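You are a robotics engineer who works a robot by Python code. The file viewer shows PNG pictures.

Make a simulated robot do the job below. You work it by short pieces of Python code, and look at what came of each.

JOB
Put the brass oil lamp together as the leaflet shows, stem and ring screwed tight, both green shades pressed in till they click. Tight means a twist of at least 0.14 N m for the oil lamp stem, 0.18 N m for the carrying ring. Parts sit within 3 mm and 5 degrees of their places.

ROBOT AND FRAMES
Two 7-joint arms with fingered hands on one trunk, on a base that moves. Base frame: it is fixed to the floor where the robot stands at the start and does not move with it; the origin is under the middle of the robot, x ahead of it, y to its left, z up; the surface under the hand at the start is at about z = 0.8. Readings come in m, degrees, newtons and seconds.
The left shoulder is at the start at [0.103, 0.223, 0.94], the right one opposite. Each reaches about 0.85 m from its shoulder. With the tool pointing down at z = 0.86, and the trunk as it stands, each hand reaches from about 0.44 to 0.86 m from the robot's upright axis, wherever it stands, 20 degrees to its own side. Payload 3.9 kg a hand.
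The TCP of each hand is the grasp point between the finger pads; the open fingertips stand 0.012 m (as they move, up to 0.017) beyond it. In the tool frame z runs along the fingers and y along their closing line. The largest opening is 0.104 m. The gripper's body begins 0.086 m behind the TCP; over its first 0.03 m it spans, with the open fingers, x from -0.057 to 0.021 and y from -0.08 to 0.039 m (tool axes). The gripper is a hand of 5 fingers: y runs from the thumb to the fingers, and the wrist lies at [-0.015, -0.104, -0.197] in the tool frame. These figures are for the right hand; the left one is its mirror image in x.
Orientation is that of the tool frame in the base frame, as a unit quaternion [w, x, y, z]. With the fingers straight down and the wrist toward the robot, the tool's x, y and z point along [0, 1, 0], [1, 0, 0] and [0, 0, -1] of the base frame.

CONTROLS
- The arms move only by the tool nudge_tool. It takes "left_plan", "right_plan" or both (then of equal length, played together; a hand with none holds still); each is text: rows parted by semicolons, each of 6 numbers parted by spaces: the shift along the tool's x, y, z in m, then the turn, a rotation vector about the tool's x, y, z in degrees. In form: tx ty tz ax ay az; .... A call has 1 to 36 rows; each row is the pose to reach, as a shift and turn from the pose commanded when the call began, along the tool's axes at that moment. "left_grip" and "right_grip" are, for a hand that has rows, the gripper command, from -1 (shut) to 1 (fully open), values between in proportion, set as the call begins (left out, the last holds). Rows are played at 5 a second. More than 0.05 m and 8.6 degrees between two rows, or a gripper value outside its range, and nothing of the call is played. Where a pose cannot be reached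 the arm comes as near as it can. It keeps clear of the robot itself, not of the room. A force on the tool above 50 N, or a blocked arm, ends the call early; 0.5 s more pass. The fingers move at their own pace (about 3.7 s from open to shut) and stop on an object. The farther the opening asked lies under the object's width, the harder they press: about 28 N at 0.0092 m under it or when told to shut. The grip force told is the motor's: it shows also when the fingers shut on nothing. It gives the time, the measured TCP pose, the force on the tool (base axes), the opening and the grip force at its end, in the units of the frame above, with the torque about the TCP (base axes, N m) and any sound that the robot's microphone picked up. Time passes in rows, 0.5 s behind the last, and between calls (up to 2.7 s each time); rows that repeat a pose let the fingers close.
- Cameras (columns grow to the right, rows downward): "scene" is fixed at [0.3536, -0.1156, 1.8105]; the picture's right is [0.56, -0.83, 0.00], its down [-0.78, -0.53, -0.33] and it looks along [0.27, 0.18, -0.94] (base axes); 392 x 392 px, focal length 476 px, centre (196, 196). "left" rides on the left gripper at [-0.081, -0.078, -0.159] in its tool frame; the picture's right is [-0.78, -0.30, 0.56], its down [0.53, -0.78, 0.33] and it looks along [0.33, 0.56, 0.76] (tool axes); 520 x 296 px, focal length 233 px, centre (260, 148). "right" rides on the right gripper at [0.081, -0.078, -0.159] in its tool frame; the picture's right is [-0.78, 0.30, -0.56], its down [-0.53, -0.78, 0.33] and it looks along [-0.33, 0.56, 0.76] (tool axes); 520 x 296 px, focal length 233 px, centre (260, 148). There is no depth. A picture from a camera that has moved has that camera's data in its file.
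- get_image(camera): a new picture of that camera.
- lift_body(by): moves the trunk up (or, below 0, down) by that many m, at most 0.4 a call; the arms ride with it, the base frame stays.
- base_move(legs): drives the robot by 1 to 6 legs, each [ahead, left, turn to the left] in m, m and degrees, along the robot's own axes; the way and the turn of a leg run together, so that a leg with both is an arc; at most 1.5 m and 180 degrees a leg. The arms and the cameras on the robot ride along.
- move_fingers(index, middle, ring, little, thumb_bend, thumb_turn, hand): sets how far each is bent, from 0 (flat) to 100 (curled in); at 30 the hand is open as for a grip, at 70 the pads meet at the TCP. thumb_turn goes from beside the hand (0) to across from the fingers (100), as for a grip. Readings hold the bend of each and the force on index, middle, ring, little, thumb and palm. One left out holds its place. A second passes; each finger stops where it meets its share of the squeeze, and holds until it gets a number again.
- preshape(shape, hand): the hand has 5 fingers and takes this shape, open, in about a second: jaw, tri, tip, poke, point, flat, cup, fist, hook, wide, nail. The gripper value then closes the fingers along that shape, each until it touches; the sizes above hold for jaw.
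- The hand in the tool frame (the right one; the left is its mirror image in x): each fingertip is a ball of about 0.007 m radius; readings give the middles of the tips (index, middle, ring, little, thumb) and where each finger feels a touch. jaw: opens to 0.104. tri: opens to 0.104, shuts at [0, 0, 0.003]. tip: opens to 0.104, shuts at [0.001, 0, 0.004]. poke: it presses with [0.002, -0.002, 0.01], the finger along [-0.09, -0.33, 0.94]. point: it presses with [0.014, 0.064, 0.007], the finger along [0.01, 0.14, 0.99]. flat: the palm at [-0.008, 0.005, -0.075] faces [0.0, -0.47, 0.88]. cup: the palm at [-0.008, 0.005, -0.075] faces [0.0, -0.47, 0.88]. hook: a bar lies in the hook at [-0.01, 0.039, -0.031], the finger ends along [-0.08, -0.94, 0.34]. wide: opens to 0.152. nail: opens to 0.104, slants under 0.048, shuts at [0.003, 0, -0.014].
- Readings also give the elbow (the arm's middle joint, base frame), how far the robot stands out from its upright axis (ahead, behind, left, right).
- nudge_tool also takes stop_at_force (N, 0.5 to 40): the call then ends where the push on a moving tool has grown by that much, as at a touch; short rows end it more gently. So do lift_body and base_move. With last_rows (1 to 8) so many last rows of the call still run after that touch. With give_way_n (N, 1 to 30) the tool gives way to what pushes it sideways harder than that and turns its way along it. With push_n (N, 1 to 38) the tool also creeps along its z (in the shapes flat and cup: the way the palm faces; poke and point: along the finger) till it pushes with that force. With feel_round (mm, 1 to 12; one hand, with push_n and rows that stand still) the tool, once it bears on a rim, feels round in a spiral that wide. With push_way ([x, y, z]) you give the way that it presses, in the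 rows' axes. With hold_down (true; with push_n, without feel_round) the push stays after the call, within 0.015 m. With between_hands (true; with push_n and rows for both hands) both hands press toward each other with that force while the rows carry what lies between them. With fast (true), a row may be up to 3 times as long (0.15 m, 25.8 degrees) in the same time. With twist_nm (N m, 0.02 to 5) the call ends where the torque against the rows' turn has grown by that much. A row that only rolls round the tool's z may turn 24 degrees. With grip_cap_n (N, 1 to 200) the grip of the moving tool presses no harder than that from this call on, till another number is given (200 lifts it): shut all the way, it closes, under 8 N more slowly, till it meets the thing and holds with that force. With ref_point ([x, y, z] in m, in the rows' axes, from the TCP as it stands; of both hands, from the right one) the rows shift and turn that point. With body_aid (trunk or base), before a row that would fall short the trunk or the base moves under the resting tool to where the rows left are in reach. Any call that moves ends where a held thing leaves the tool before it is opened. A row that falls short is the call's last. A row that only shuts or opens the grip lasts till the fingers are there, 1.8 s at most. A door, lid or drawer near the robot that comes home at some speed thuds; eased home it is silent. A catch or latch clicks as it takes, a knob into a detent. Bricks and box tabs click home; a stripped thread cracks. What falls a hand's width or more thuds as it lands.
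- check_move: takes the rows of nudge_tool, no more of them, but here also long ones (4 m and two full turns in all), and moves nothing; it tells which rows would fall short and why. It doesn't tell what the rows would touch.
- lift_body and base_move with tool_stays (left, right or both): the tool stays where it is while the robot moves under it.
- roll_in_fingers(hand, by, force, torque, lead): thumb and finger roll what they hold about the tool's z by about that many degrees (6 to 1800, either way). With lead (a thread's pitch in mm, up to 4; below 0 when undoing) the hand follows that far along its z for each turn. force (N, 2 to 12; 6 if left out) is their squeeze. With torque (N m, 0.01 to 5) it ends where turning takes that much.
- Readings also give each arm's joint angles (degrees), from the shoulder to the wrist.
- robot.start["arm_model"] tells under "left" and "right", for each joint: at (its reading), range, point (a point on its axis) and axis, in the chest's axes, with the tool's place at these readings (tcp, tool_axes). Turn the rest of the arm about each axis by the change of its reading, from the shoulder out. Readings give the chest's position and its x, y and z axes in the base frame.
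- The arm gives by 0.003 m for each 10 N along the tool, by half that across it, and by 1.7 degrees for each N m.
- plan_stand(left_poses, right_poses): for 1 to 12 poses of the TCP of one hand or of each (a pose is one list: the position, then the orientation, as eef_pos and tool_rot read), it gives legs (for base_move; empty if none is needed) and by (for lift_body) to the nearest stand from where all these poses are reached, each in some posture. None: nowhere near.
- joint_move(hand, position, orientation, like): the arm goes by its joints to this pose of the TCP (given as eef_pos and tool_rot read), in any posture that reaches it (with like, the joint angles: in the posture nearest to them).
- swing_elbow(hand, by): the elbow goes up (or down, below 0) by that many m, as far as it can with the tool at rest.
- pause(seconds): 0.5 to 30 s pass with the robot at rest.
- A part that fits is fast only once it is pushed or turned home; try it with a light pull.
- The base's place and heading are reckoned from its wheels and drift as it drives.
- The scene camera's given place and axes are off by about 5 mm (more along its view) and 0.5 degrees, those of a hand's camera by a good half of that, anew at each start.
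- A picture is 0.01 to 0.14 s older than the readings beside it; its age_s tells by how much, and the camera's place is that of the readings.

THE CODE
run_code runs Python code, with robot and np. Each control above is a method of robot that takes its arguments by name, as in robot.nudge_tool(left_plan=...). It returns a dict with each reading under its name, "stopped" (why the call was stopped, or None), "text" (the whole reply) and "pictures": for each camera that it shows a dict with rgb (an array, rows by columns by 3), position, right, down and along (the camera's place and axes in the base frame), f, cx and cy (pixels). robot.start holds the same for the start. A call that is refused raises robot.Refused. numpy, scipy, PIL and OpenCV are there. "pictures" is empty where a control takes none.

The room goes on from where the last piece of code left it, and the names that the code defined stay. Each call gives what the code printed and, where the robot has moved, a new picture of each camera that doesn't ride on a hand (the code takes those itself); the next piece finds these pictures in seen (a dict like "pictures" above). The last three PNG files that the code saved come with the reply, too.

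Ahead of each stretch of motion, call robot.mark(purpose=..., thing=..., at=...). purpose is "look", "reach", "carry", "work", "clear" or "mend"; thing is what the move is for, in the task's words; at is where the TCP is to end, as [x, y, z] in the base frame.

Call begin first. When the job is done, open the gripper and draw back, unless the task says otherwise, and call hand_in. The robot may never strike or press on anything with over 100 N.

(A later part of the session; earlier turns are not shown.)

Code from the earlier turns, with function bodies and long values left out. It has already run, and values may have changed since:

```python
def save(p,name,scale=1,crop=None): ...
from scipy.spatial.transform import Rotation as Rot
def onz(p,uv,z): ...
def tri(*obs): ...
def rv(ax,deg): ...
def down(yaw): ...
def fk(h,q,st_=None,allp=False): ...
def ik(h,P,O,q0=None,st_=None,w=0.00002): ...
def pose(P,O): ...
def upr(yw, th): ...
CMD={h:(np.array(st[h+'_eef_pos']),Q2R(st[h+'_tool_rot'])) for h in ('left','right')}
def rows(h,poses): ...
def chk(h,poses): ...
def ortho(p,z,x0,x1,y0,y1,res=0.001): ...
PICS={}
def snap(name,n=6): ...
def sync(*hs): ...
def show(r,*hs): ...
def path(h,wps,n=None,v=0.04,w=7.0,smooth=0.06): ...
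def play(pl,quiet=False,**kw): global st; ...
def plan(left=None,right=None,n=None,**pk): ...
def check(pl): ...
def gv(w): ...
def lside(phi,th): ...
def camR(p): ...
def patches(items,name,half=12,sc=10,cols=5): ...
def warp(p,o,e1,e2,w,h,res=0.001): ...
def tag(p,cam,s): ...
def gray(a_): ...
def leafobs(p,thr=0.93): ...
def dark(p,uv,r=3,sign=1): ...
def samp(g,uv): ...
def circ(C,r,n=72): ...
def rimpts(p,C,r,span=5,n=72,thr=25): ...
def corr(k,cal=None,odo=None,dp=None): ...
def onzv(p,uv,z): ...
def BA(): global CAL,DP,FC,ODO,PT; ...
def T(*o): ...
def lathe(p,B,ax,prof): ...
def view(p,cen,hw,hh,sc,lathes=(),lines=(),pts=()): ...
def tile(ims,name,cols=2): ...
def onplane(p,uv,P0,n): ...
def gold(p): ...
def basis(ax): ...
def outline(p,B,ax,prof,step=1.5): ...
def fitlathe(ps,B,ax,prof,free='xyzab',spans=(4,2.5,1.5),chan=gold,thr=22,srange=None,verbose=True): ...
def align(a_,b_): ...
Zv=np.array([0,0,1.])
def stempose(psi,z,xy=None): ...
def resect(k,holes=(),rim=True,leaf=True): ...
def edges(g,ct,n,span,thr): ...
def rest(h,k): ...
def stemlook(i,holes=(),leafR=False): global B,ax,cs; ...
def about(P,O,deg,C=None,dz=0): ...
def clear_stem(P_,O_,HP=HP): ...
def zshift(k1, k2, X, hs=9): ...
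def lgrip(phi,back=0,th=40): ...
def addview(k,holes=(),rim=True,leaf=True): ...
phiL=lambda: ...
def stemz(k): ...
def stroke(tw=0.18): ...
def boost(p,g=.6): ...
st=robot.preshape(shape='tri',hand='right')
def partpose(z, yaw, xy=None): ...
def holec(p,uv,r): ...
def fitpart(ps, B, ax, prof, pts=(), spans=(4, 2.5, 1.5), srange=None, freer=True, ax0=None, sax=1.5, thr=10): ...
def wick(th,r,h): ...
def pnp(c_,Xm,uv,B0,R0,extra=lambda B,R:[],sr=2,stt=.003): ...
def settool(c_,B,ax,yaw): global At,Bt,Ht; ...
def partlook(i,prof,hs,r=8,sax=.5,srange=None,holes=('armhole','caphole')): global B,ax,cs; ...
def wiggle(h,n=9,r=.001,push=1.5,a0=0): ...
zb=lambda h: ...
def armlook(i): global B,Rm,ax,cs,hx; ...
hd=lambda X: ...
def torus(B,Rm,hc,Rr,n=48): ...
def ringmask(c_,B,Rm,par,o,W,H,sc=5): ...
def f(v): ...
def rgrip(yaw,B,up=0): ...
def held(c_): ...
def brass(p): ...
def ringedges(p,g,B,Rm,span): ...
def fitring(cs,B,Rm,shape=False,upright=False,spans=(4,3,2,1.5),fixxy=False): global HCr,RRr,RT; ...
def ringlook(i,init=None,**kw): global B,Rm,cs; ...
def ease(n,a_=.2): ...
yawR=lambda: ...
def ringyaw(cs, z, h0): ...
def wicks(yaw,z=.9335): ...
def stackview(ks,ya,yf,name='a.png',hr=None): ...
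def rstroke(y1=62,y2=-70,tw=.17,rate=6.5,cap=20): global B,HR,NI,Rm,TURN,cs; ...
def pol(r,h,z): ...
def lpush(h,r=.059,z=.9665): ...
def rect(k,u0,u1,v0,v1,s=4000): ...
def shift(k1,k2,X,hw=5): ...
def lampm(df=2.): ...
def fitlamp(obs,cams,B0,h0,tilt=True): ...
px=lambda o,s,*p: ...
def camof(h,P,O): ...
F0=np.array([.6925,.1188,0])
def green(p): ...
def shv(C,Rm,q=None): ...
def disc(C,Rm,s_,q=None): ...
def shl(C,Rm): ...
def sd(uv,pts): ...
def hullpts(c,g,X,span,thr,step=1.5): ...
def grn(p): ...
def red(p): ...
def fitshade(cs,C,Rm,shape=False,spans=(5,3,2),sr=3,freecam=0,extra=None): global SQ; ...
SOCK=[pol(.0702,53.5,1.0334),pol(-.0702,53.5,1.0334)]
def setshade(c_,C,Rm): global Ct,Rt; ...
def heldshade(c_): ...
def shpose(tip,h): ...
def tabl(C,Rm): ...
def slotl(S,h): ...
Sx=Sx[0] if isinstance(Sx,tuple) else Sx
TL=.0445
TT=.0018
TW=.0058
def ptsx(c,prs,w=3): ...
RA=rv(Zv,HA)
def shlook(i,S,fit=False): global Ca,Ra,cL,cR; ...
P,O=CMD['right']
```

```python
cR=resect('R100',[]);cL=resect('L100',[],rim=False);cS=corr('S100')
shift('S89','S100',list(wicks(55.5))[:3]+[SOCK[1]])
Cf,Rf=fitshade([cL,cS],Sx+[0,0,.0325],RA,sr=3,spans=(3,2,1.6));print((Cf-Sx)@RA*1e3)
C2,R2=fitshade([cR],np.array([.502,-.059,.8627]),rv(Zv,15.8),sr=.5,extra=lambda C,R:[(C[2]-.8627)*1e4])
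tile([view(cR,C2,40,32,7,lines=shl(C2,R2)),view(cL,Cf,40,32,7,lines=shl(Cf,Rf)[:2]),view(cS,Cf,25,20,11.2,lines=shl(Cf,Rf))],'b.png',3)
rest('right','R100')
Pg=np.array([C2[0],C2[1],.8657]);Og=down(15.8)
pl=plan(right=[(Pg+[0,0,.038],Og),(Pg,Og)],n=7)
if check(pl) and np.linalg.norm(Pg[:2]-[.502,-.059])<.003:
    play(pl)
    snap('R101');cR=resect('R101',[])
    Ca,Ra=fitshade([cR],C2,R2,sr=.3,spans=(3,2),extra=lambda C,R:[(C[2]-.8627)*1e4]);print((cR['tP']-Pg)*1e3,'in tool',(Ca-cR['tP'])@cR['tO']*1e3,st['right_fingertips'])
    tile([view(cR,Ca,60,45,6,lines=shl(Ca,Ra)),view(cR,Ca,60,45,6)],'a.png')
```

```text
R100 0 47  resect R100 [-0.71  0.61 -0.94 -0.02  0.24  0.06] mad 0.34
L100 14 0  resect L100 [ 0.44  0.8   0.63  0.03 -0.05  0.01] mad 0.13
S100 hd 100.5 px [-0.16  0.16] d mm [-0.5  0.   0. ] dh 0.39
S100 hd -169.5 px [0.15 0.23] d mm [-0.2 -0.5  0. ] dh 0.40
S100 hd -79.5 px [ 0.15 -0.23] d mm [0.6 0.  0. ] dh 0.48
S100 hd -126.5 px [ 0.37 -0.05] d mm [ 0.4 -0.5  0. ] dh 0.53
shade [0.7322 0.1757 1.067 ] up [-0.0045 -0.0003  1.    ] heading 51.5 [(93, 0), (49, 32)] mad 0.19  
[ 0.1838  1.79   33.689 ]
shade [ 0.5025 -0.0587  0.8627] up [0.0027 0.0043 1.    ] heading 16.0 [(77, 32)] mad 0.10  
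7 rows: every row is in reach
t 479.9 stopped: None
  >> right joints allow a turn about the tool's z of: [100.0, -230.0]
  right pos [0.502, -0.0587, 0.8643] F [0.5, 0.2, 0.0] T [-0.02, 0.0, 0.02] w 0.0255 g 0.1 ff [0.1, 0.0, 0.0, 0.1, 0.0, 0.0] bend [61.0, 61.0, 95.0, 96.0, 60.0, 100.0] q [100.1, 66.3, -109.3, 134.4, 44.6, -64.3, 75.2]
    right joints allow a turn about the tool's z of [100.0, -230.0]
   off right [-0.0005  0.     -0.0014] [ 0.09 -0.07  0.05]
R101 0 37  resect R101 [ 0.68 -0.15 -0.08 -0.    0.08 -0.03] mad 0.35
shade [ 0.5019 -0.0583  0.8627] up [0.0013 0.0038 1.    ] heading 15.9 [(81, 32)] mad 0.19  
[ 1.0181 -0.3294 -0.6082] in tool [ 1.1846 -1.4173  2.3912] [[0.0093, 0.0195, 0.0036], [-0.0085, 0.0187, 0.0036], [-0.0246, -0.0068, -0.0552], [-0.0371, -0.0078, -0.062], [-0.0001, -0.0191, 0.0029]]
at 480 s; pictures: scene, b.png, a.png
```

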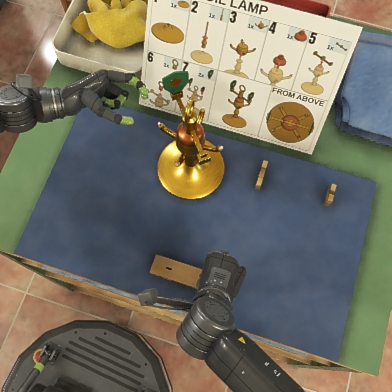

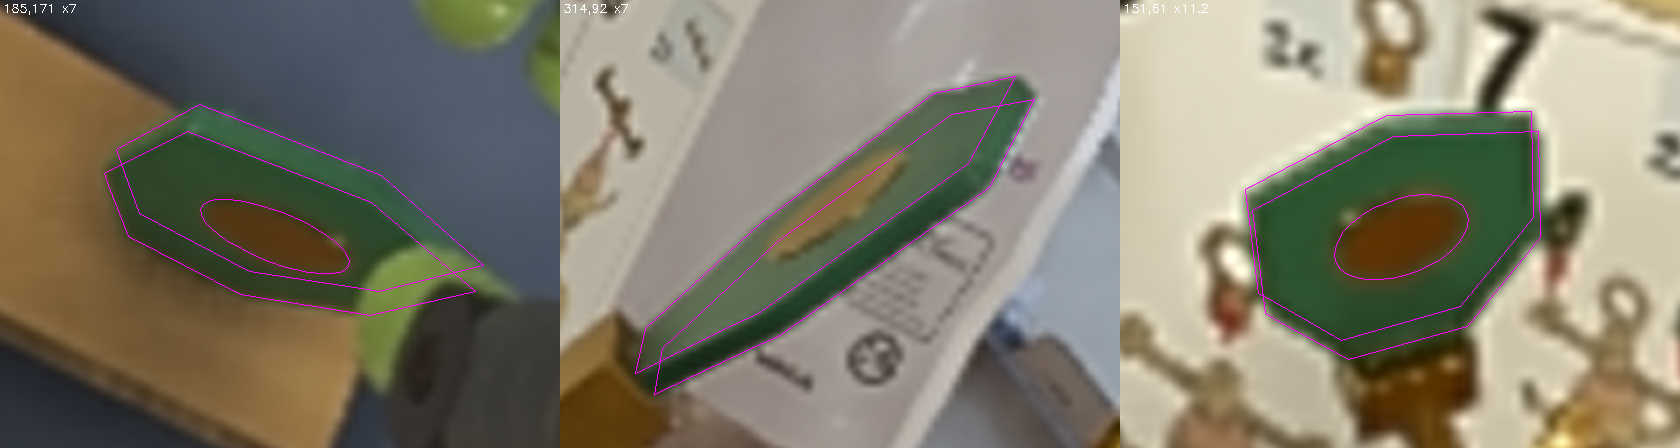

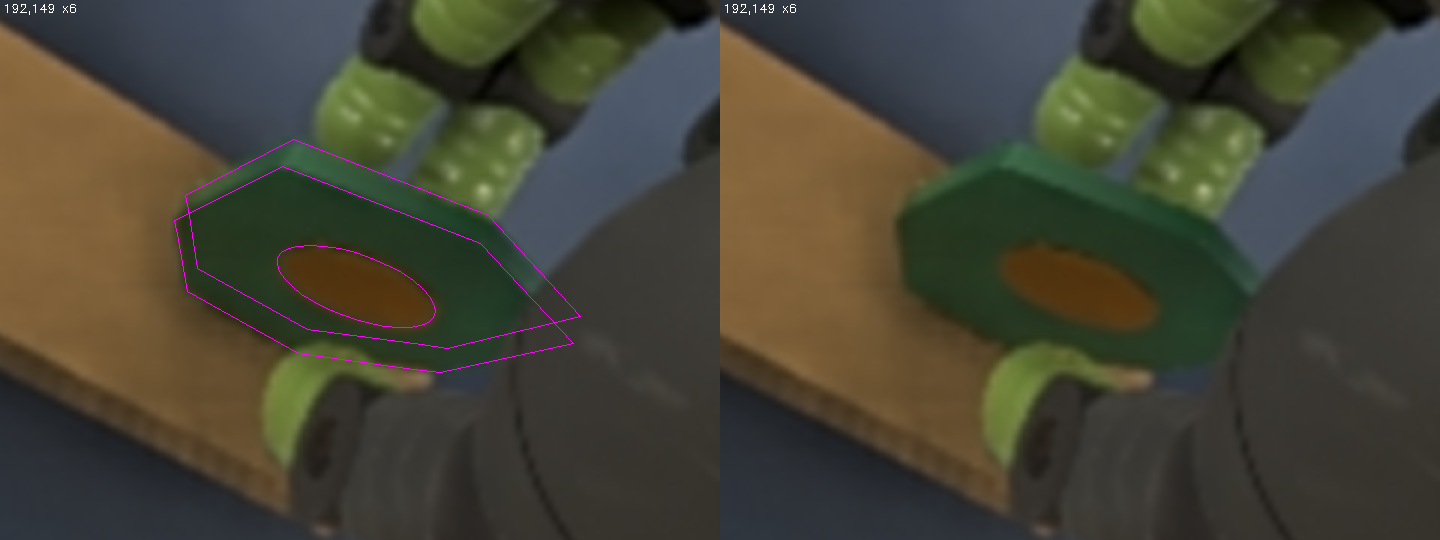

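```python
rest('right','R101');P,O=CMD['right'];P=P+O@[.0016,-.0013,-.0007];O=Og
play({'right':[(P,O)]*7},right_grip=-1);print(st['right_fingertips'])
SN=pol(-.0702,54.1,1.0334)
if not st['stopped'] and st['right_finger forces'][4]>15:
    robot.mark(purpose='carry',thing='second green shade',at=list(SN+[0,0,.037]))
    play({'right':[(P+np.array([.0005,0,.035])*e,O) for e in (.06,.2,.42,.7,.92,1)]})
    snap('R102');cR=resect('R102',[])
    Ca,Ra=heldshade(cR)
    Ca,Ra=fitshade([cR],Ca,Ra,sr=2,spans=(4,3,2),extra=lambda C,R:[(((C-cR['tP'])@cR['tO'])[1]-.0004)*3e3]);print('in tool',(Ca-cR['tP'])@cR['tO']*1e3)
    tile([view(cR,Ca-[0,0,.02],70,55,5,lines=shl(Ca,Ra)+tabl(Ca,Ra)),view(cR,Ca-[0,0,.02],70,55,5)],'a.png')
```

```text
t 481.8 stopped: None
  >> right joints allow a turn about the tool's z of: [100.0, -230.0]
  right pos [0.5004, -0.0595, 0.8651] F [1.9, 0.1, 0.0] T [0.0, -0.07, -0.04] w 0.0 g 28.0 ff [14.7, 12.2, 0.1, 0.0, 25.0, 0.1] bend [70.0, 71.0, 98.0, 99.0, 69.0, 100.0] q [100.0, 66.1, -109.2, 134.8, 44.3, -65.1, 76.1]
    right_mean force [0.47, 0.06, 0.32]
    right_touch [[0.0103, -0.0001, 0.0043], [-0.0083, 0.0011, 0.003], None, None, [0.0001, -0.0028, 0.0021]]
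    right joints allow a turn about the tool's z of [100.0, -230.0]
   off right [-0.0014 -0.0016 -0.0007] [ 0.16  0.02 -0.36]
[[0.0102, 0.0042, 0.0042], [-0.0079, 0.0045, 0.0036], [-0.025, -0.0082, -0.0597], [-0.0355, -0.0083, -0.0665], [0.0001, -0.0076, 0.0022]]
t 483.4 stopped: None
  >> right joints allow a turn about the tool's z of: [100.0, -230.0]
  right pos [0.5004, -0.0586, 0.8994] F [0.3, -1.3, -0.5] T [-0.02, -0.02, -0.02] w 0.0 g 27.7 ff [12.3, 12.5, 0.0, 0.0, 24.8, 0.1] bend [70.0, 71.0, 100.0, 100.0, 69.0, 100.0] q [104.1, 67.0, -105.8, 135.9, 51.7, -67.9, 72.9]
    right_touch [[0.0076, 0.0006, 0.0038], [-0.0079, 0.001, 0.003], None, None, [0.0009, -0.0035, 0.0018]]
    right joints allow a turn about the tool's z of [100.0, -230.0]
   off right [-0.0019 -0.0007 -0.0014] [ 0.16  0.02 -0.36]
R102 0 47  resect R102 [ 0.04  0.7  -0.54 -0.05  0.24  0.03] mad 0.39
shade [ 0.5024 -0.0602  0.8944] up [0.03   0.0123 0.9995] heading 14.0 [(64, 12)] mad 0.11  
in tool [-1.8042  0.3752  5.6695]
at 483 s; pictures: scene, a.png
```

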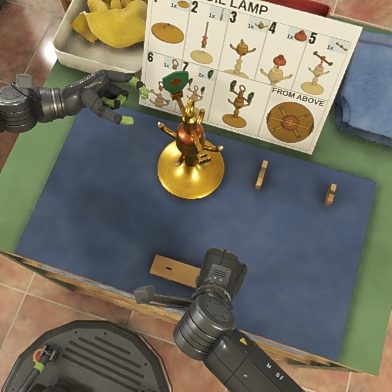

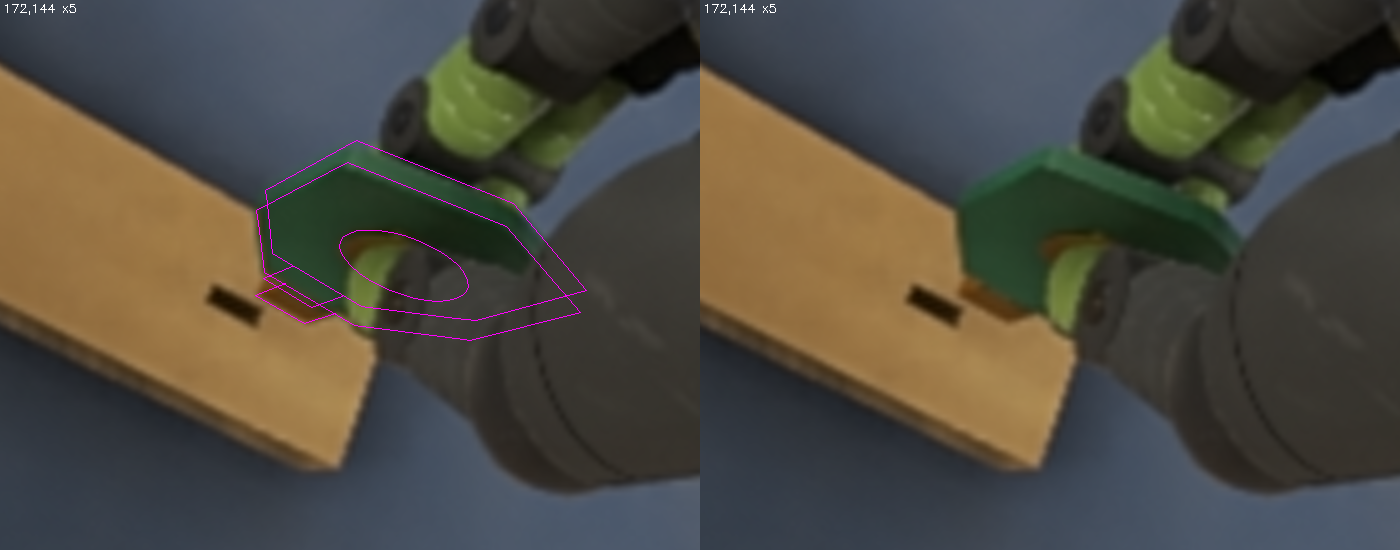

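```python
Ca,Ra=fitshade([cR],Ca,Ra,sr=2,spans=(3,2),extra=lambda C,R:[(((C-cR['tP'])@cR['tO'])[1]+.0009)*1e3]*30);print('in tool',(Ca-cR['tP'])@cR['tO']*1e3)
setshade(cR,Ca,Ra);rest('right','R102')
HA=53.8;RA=rv(Zv,HA)
Pf,Of=shpose(SN+[0,0,.014],HA);print(Pf)
pl=plan(right=[(np.array([.52,-.05,1.02]),down(22)),(np.array([.61,.02,1.115]),down(45)),(Pf+[0,0,.018],Of),(Pf,Of)],smooth=.04)
for p,o in pl['right']: print(p.round(3),np.linalg.norm((p-F0)[:2]).round(3))
if check(pl):
    play(pl)
    snap('L103');snap('R103');snap('S103');cL=resect('L103',[],rim=False);cR=resect('R103',[]);cS=corr('S103')
    Ca,Ra=heldshade(cR);print(Ca,Ra[:,2])
    tile([view(cL,Ca-[0,0,.025],40,32,8.75,lines=shl(Ca,Ra)[:2]+tabl(Ca,Ra)+slotl(SN,HA)),view(cL,Ca-[0,0,.025],40,32,8.75),view(cR,Ca-[0,0,.04],50,40,7,lines=shl(Ca,Ra)+tabl(Ca,Ra)+slotl(SN,HA)),view(cR,Ca-[0,0,.04],50,40,7)],'a.png')
```

```text
shade [ 0.5009 -0.0597  0.897 ] up [0.0203 0.0129 0.9997] heading 13.6 [(67, 12)] mad 0.07  
in tool [-0.8715 -0.9005  3.1174]
[0.6511 0.0631 1.095 ]
[ 0.503 -0.058  0.907] 0.259
[ 0.506 -0.057  0.928] 0.256
[ 0.511 -0.054  0.962] 0.251
[ 0.517 -0.051  0.999] 0.245
[ 0.53  -0.042  1.03 ] 0.229
[ 0.552 -0.025  1.054] 0.201
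[ 0.575 -0.007  1.078] 0.173
[0.597 0.01  1.101] 0.144
[0.621 0.032 1.114] 0.112
[0.643 0.055 1.112] 0.081
[0.65  0.062 1.101] 0.071
[0.651 0.063 1.095] 0.069
12 rows: every row is in reach
t 486.2 stopped: None
  >> right joints allow a turn about the tool's z of: [150.0, -70.0]
  right pos [0.6498, 0.064, 1.0933] F [0.2, 0.4, -0.2] T [0.02, -0.01, -0.02] w 0.0 g 27.3 ff [12.3, 12.5, 0.0, 0.0, 24.9, 0.1] bend [70.0, 71.0, 100.0, 100.0, 69.0, 100.0] q [113.8, 37.3, -89.0, 80.3, 103.7, -66.6, -0.8]
    right_touch [[0.0071, 0.001, 0.0041], [-0.0084, 0.0012, 0.003], None, None, [-0.0002, -0.0032, 0.002]]
    right joints allow a turn about the tool's z of [150.0, -70.0]
   off right [-0.0013  0.0009 -0.0017] [-0.3  -0.06  0.02]
L103 14 0  resect L103 [ 0.54  0.81  0.72  0.03 -0.04  0.01] mad 0.16
R103 3 55  resect R103 [-1.45 -0.14 -0.41  0.    0.04 -0.01] mad 0.32
[0.65   0.0635 1.0922] [-0.0015  0.0034  1.    ]
at 486 s; pictures: scene, a.png
```

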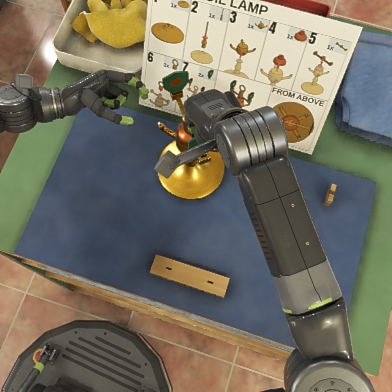

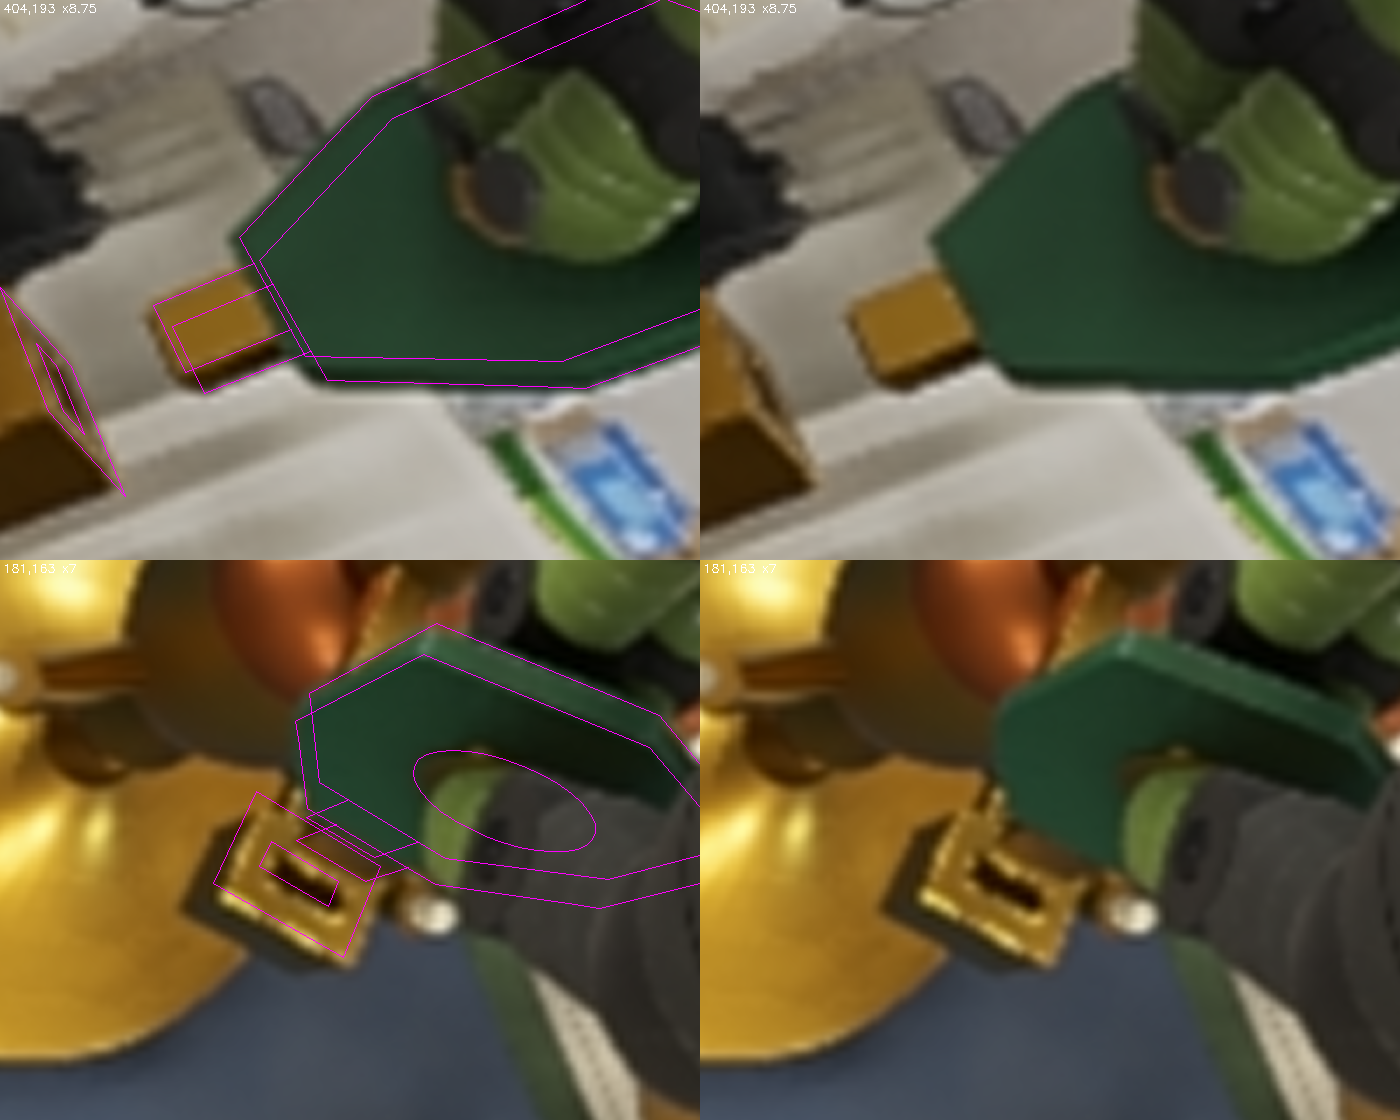

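```python
uR=holec(cR,px((181,163),7,306,325),7);uL=px((404,193),8.75,58,388);print(uR)
Sx,e=tri((cL,uL),(cR,uR));print(Sx,e,SN,onz(cR,uR,1.0333))
Sx=onz(cR,uR,Sx[2])
o=(404,193)
prs=[([TT,-TW,-TL],px(o,8.75,144,305)),([TT,TW,-TL],px(o,8.75,178,376)),([-TT,TW,-TL],px(o,8.75,196,393))]
Ca,Ra=fitshade([cR,cL],Ca-[0,0,.001],Ra,sr=2,spans=(3,2,1.6),extra=ptsx(cL,prs,1));print(ptsx(cL,prs,1)(Ca,Ra).reshape(-1,3,2)[:,0].round(1).tolist())
print('tip-slot',((Ca-TL*Ra[:,2]-Sx)@RA*1e3).round(2),'in tool',(Ca-cR['tP'])@cR['tO']*1e3,'up',Ra[:,2]@RA)
tile([view(cL,Ca-[0,0,.05],25,20,14,lines=shl(Ca,Ra)[:2]+tabl(Ca,Ra)+slotl(Sx,HA)),view(cR,Ca-[0,0,.05],25,20,14,lines=shl(Ca,Ra)+tabl(Ca,Ra)+slotl(Sx,HA)),view(cL,Ca-[0,0,.01],50,40,7,lines=shl(Ca,Ra)[:2]),view(cR,Ca-[0,0,.01],50,40,7,lines=shl(Ca,Ra))],'a.png')
```

```text
[226.2656 207.49  ]
[0.6526 0.0618 1.0337] [0.0012 0.0012] [0.6513 0.0619 1.0334] [0.6542 0.062  1.0333]
shade [0.6498 0.0641 1.0918] up [-0.0187  0.0323  0.9993] heading 55.6 [(67, 11), (93, 8)] mad 0.23  
[[0.6, -0.3], [0.2, -0.5], [0.3, -0.1]]
tip-slot [-1.4   3.09 13.62] in tool [-0.4109 -0.5039  3.6122] up [0.015  0.0341 0.9993]
at 486 s; pictures: a.png
```

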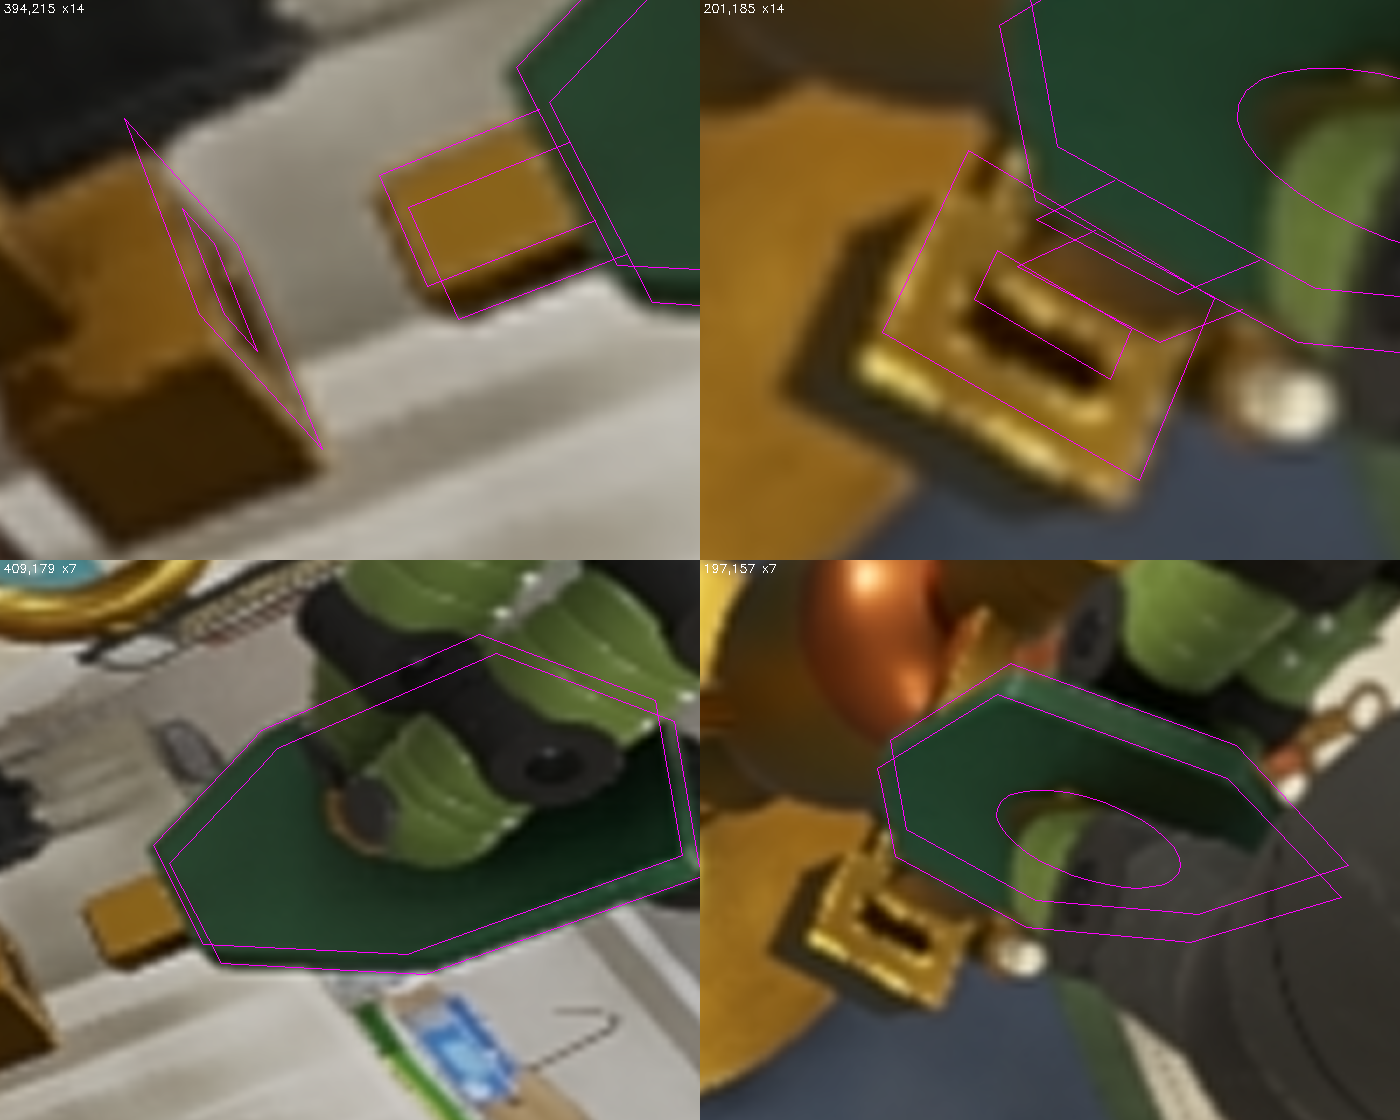

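```python
uR=px((201,185),14,335,341);uL=px((394,215),14,231,303)
Sx,e=tri((cL,uL),(cR,uR));print(Sx,e,SN,onz(cR,uR,Sx[2]),onz(cR,uR,1.0333))
Sx=onz(cR,uR,Sx[2])
d=(Ca-TL*Ra[:,2]-Sx)@RA;print('tip-slot',(d*1e3).round(2))
tile([view(cL,Ca-[0,0,.05],25,20,14,lines=shl(Ca,Ra)[:2]+tabl(Ca,Ra)+slotl(Sx,HA)),view(cR,Ca-[0,0,.05],25,20,14,lines=shl(Ca,Ra)+tabl(Ca,Ra)+slotl(Sx,HA))],'b.png')
```

```text
[0.6525 0.0604 1.0331] [0. 0.] [0.6513 0.0619 1.0334] [0.6525 0.0604 1.0331] [0.6524 0.0604 1.0333]
tip-slot [ 0.76  2.79 14.19]
at 486 s; pictures: b.png
```

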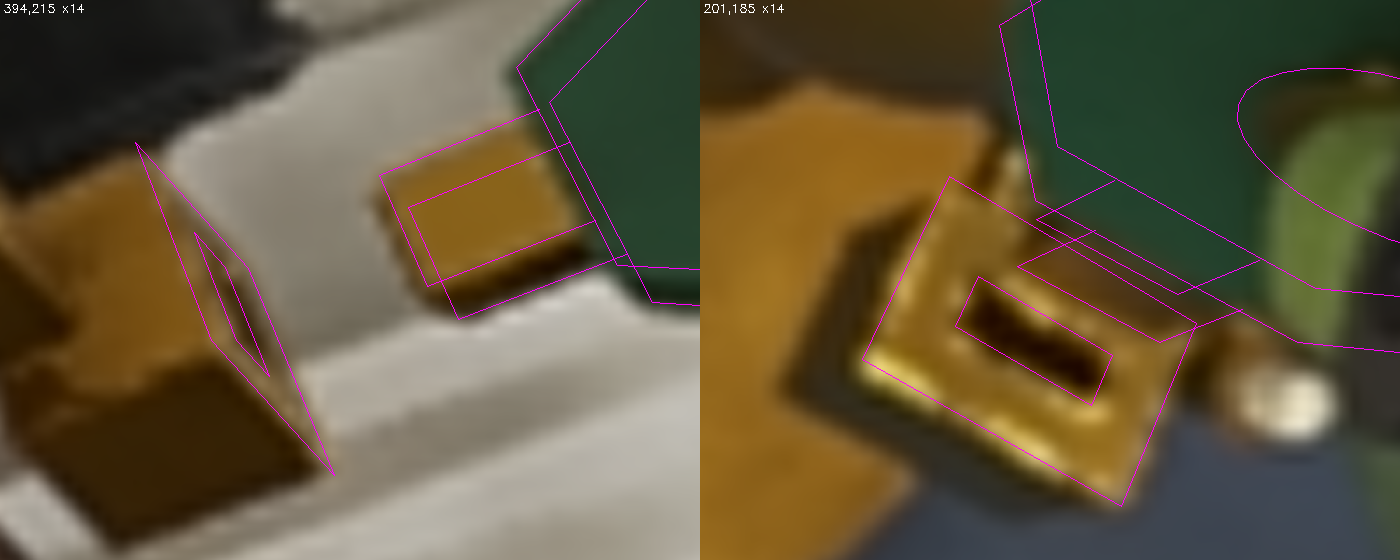

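```python
HA=55.2;RA=rv(Zv,HA)
setshade(cR,Ca,Ra);rest('right','R103');P,O=CMD['right']
tip=Ca-TL*Ra[:,2];dR=Rot.from_rotvec(.55*np.cross(Ra[:,2],Zv)).as_matrix()
P1=Sx+[0,0,.0032]+dR@(P-tip);O1=dR@O
play(plan(right=[(P1,O1)],n=5),stop_at_force=3)
shlook(104,Sx)
```

```text
t 487.6 stopped: None
  >> right joints allow a turn about the tool's z of: [150.0, -70.0]
  right pos [0.6519, 0.0615, 1.084] F [-0.2, -0.7, -1.4] T [0.03, -0.01, -0.02] w 0.0 g 28.2 ff [12.2, 12.4, 0.0, 0.0, 25.0, 0.1] bend [70.0, 71.0, 100.0, 100.0, 69.0, 100.0] q [112.3, 38.2, -88.6, 80.6, 103.9, -65.6, -1.3]
    right_touch [[0.0071, 0.0009, 0.0038], [-0.008, 0.0004, 0.0025], None, None, [-0.0001, -0.0032, 0.0015]]
    right joints allow a turn about the tool's z of [150.0, -70.0]
   off right [-0.0001 -0.     -0.0004] [-0.19  0.11 -0.22]
L104 14 0  resect L104 [ 0.55  0.75  0.64  0.03 -0.04  0.01] mad 0.15
R104 3 51  resect R104 [-0.25 -0.03  0.65  0.04 -0.04  0.04] mad 0.30
pred tip-slot [-0.55  0.25  4.04]
at 488 s; pictures: scene, a.png
```

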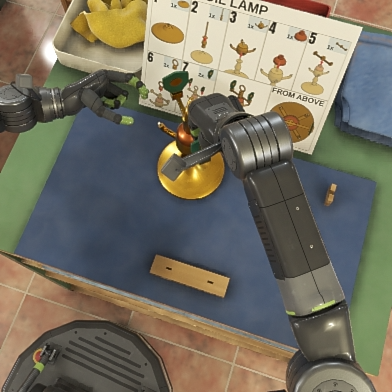

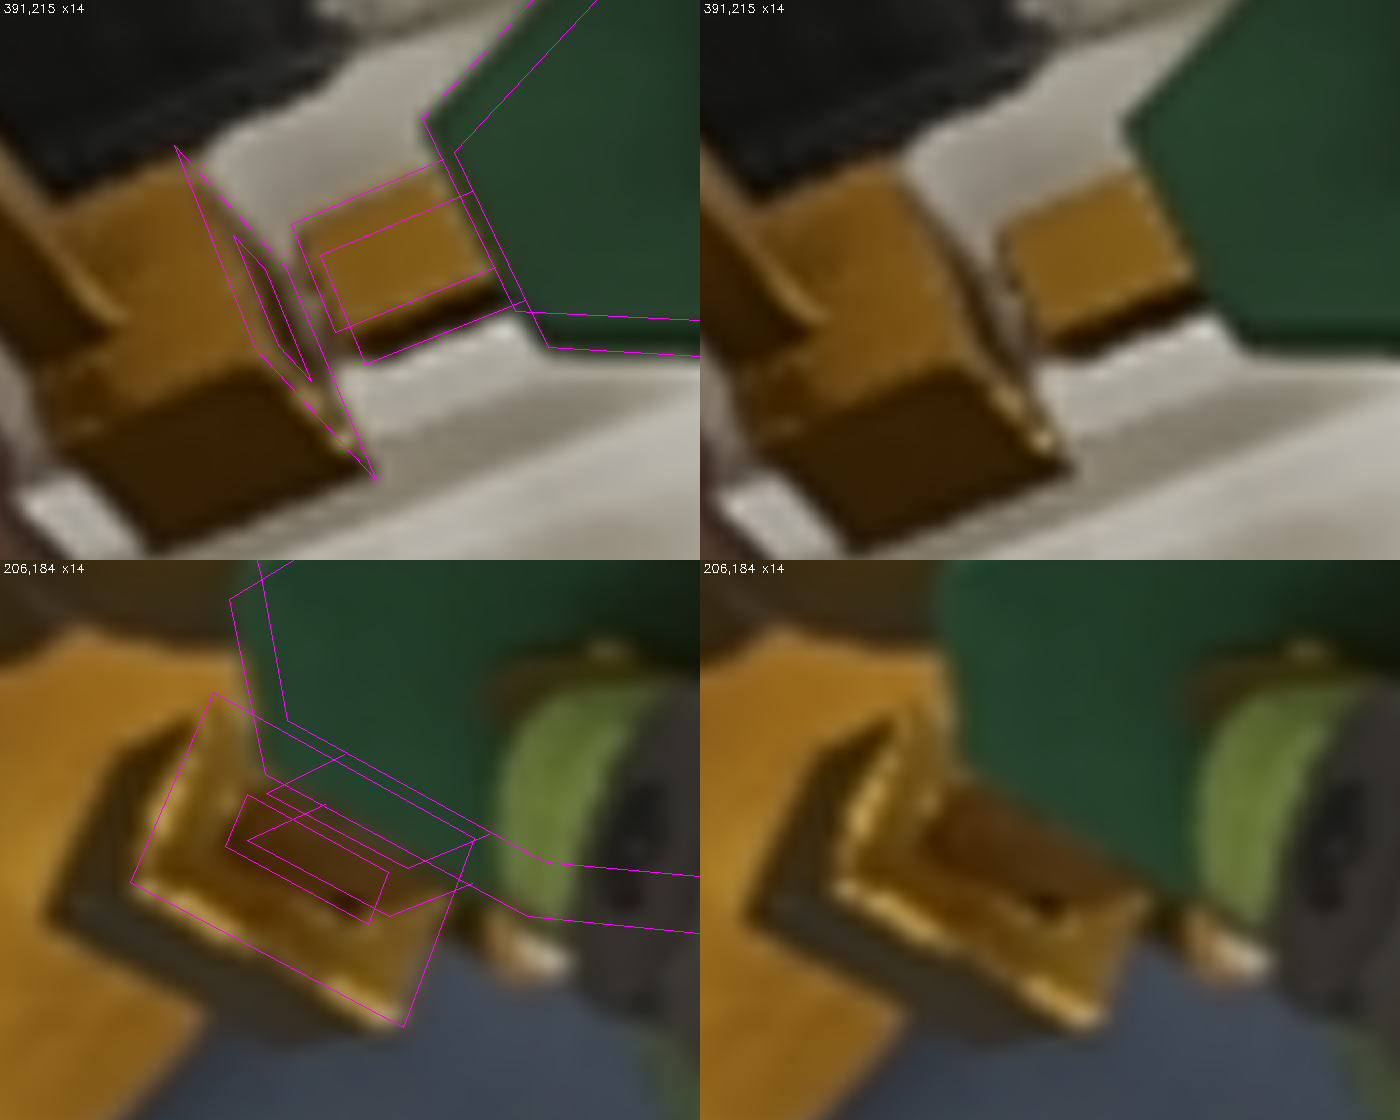

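```python
rest('right','R104');P,O=CMD['right']
robot.mark(purpose='work',thing='second green shade, pressed into the socket',at=list(P-[0,0,.016]))
play({'right':[(P+RA@[.0005,-.0002,-d],O) for d in (.001,.0022,.0034,.0046,.0058,.007,.0085,.01,.012)]},stop_at_force=3)
shlook(105,Sx)
```

```text
t 490.7 stopped: None
  >> right joints allow a turn about the tool's z of: [150.0, -70.0]
  right pos [0.6518, 0.0616, 1.0712] F [0.2, 1.5, -1.7] T [0.06, -0.01, -0.03] w 0.0 g 28.1 ff [11.3, 12.1, 0.0, 0.0, 22.6, 0.0] bend [69.0, 70.0, 100.0, 100.0, 69.0, 100.0] q [111.1, 38.8, -88.7, 81.5, 103.2, -64.6, -1.2]
    right_touch [[0.0098, 0.0019, 0.0042], [-0.0097, 0.0024, 0.0035], None, None, [0.0001, -0.0019, 0.0017]]
    right joints allow a turn about the tool's z of [150.0, -70.0]
   off right [-0.0002  0.     -0.0021] [-0.   -0.    0.06]
L105 14 0  resect L105 [ 0.4   0.42  1.09  0.   -0.03  0.01] mad 0.17
R105 3 52  resect R105 [-0.06 -0.61  0.05 -0.01 -0.01  0.  ] mad 0.24
pred tip-slot [-1.19 -0.51 -7.42]
at 491 s; pictures: scene, a.png
```

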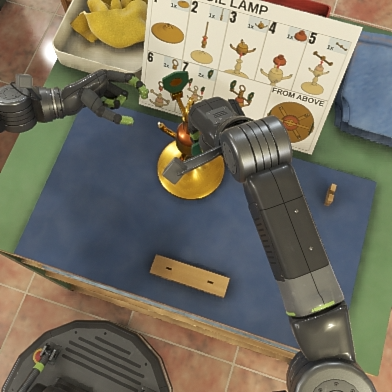

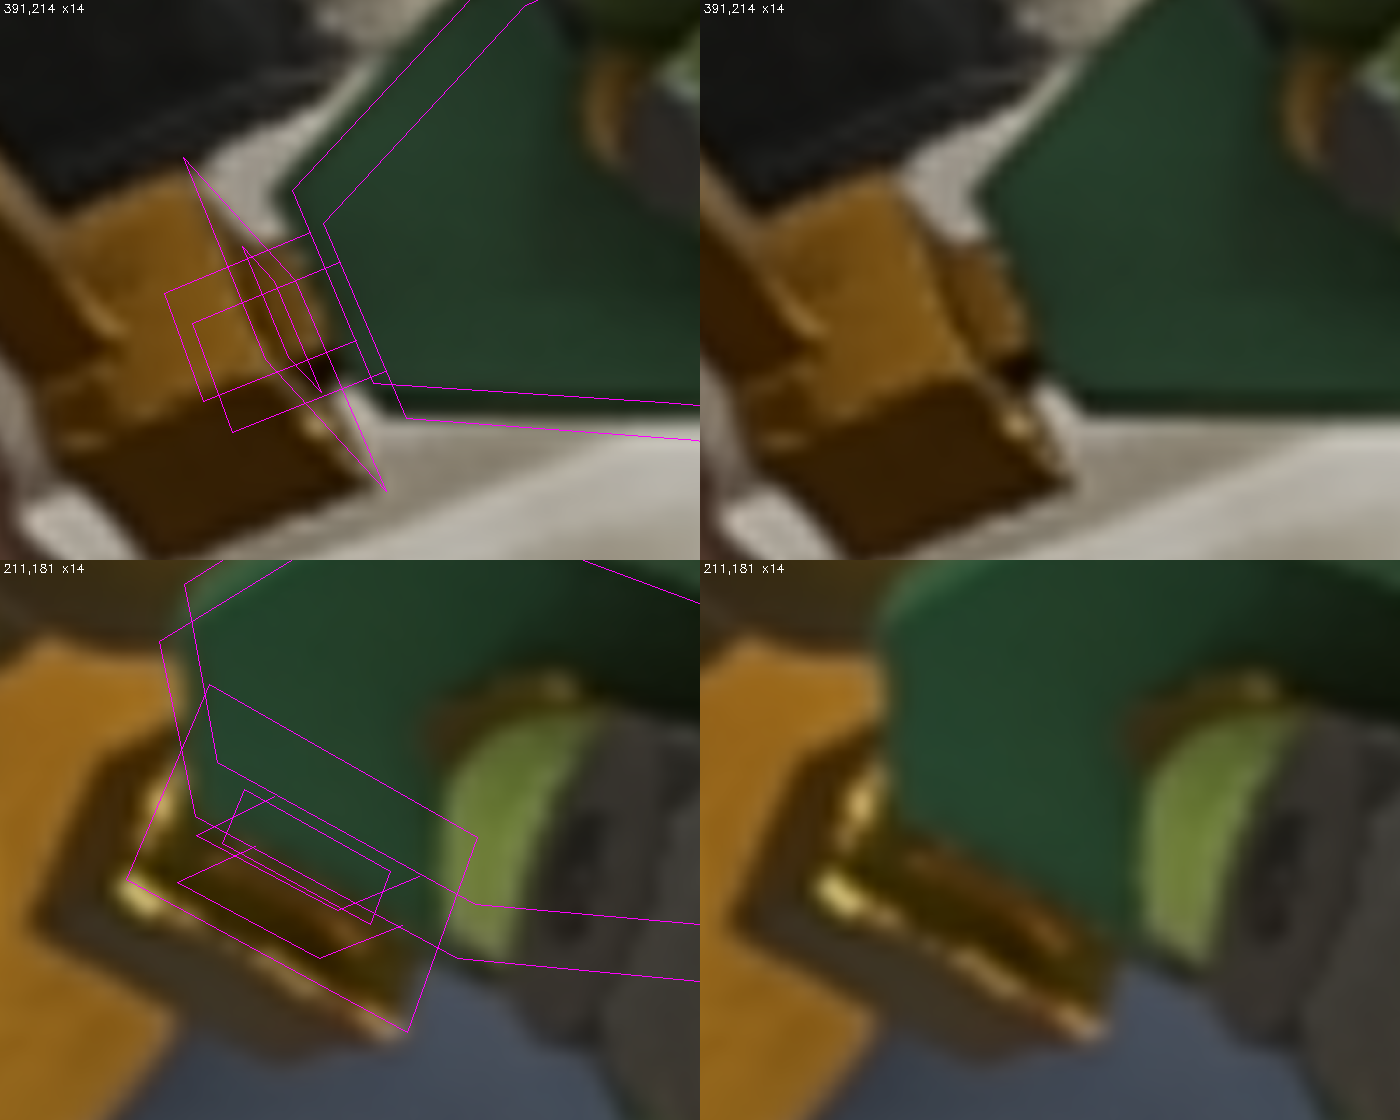

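```python
rest('right','R105');P,O=CMD['right']
play({'right':[(P+RA@[.0007*min(1,i/2),.0005*min(1,i/2),-.001*i],O) for i in range(1,14)]},stop_at_force=13)
shlook(106,Sx)
```

```text
t 493.9 stopped: stopped in row 13 (right hand): the force on the tool changed by as much as was asked; the commanded pose now lies on the row's line, as far along as the tool got
  >> right joints allow a turn about the tool's z of: [150.0, -70.0]
  >> heard: snap
  >> stopped in row 13 (right hand): the force on the tool changed by as much as was asked; the commanded pose now lies on the row's line, as far along as the tool got
  right pos [0.6522, 0.0619, 1.0677] F [-3.4, -1.4, 2.5] T [0.03, -0.03, -0.01] w 0.0 g 28.0 ff [13.3, 11.6, 0.0, 0.1, 27.3, 0.1] bend [70.0, 71.0, 100.0, 100.0, 69.0, 100.0] q [110.4, 38.9, -88.4, 82.0, 102.3, -63.9, -0.8]
    right_touch [[0.0093, 0.0011, 0.0036], [-0.011, 0.0011, 0.0037], None, None, [0.0006, -0.0027, 0.0021]]
    right joints allow a turn about the tool's z of [150.0, -70.0]
   off right [0.0005 0.0008 0.0069] [ 0.04 -0.27 -0.23]
L106 13 0  resect L106 [ 0.39  0.33  1.   -0.01 -0.03  0.01] mad 0.14
R106 3 52  resect R106 [-0.89 -0.16  0.62  0.05 -0.    0.  ] mad 0.28
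pred tip-slot [ -0.25  -0.5  -11.24]
at 494 s; pictures: scene, a.png
```

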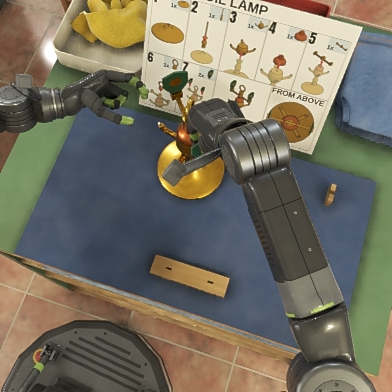

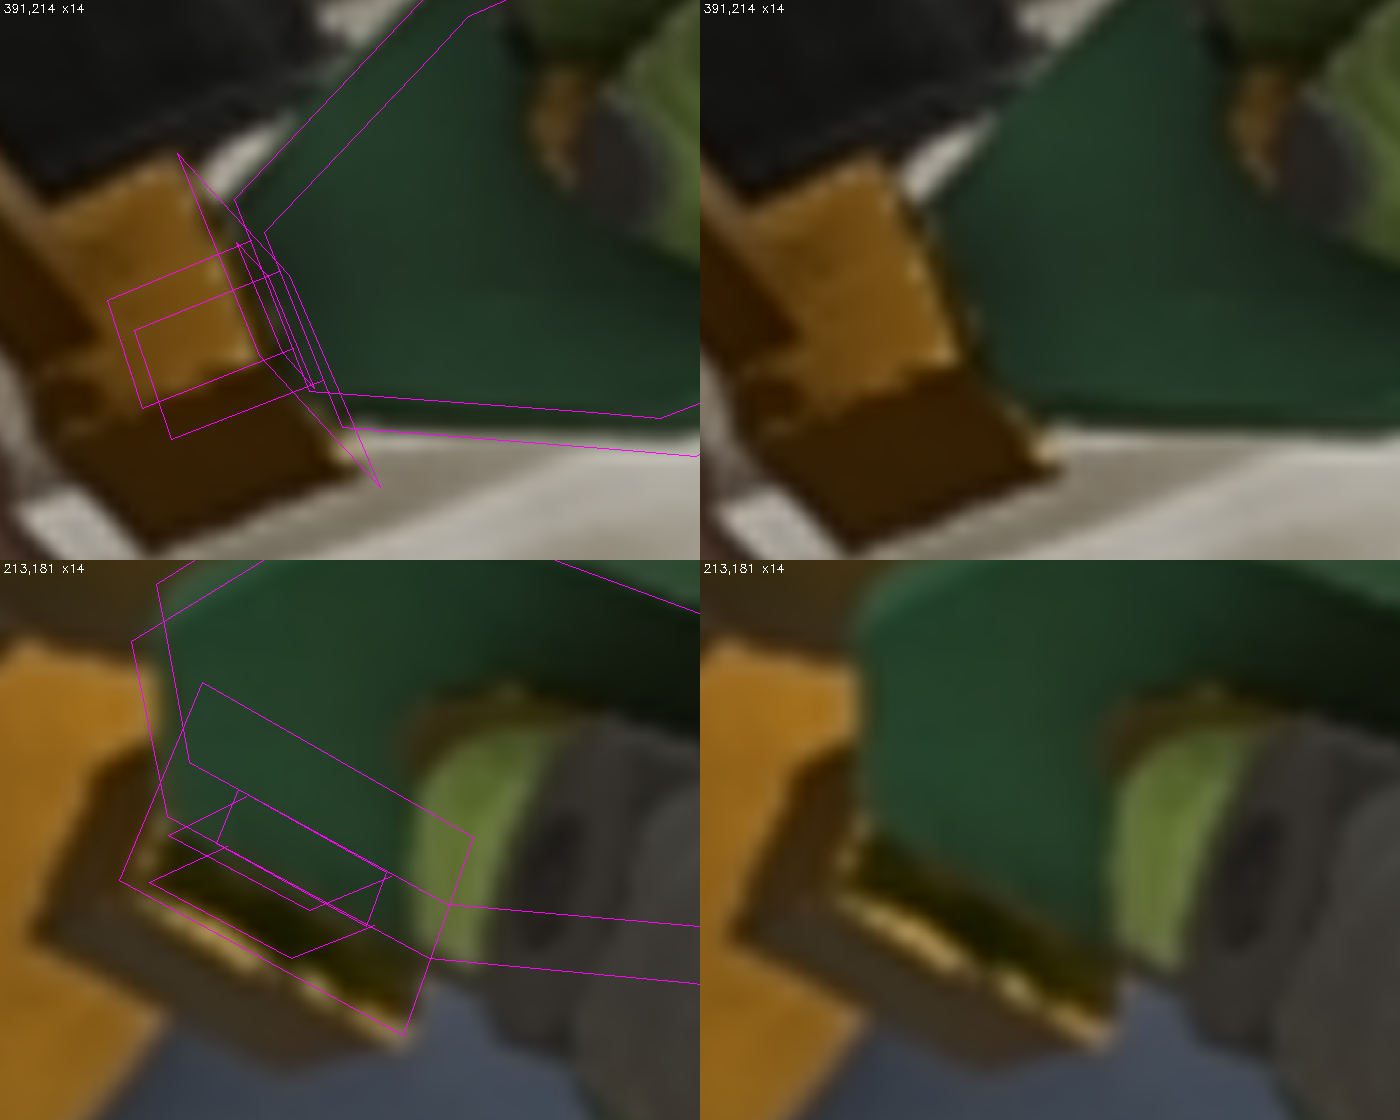

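```python
rest('right','R106');P,O=CMD['right']
play({'right':[(P+[-.0009,-.0004,d],O) for d in (.001,.002,.003,.004,.005,.006)]},stop_at_force=6)
shlook(107,Sx)
```

```text
t 495.7 stopped: stopped in row 6 (right hand): the force on the tool changed by as much as was asked; the commanded pose now lies on the row's line, as far along as the tool got
  >> right joints allow a turn about the tool's z of: [150.0, -70.0]
  >> heard: pop
  >> stopped in row 6 (right hand): the force on the tool changed by as much as was asked; the commanded pose now lies on the row's line, as far along as the tool got
  right pos [0.6512, 0.0624, 1.0692] F [-0.1, 0.8, 1.1] T [0.0, -0.03, -0.02] w 0.0 g 28.1 ff [14.2, 11.9, 0.0, 0.0, 25.5, 0.1] bend [70.0, 71.0, 100.0, 100.0, 69.0, 100.0] q [110.5, 39.2, -88.2, 82.5, 102.1, -64.0, -0.5]
    right_touch [[0.0087, 0.0011, 0.0038], [-0.0111, 0.001, 0.0029], None, None, [-0.0003, -0.0028, 0.0023]]
    right joints allow a turn about the tool's z of [150.0, -70.0]
   off right [ 0.0001  0.002  -0.0068] [-0.12  0.05 -0.08]
L107 14 0  resect L107 [ 0.48  0.4   1.07  0.   -0.03  0.02] mad 0.16
R107 3 52  resect R107 [-0.3  -1.14  0.76  0.04 -0.02 -0.06] mad 0.31
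pred tip-slot [ 0.21  0.51 -9.39]
at 496 s; pictures: scene, a.png
```

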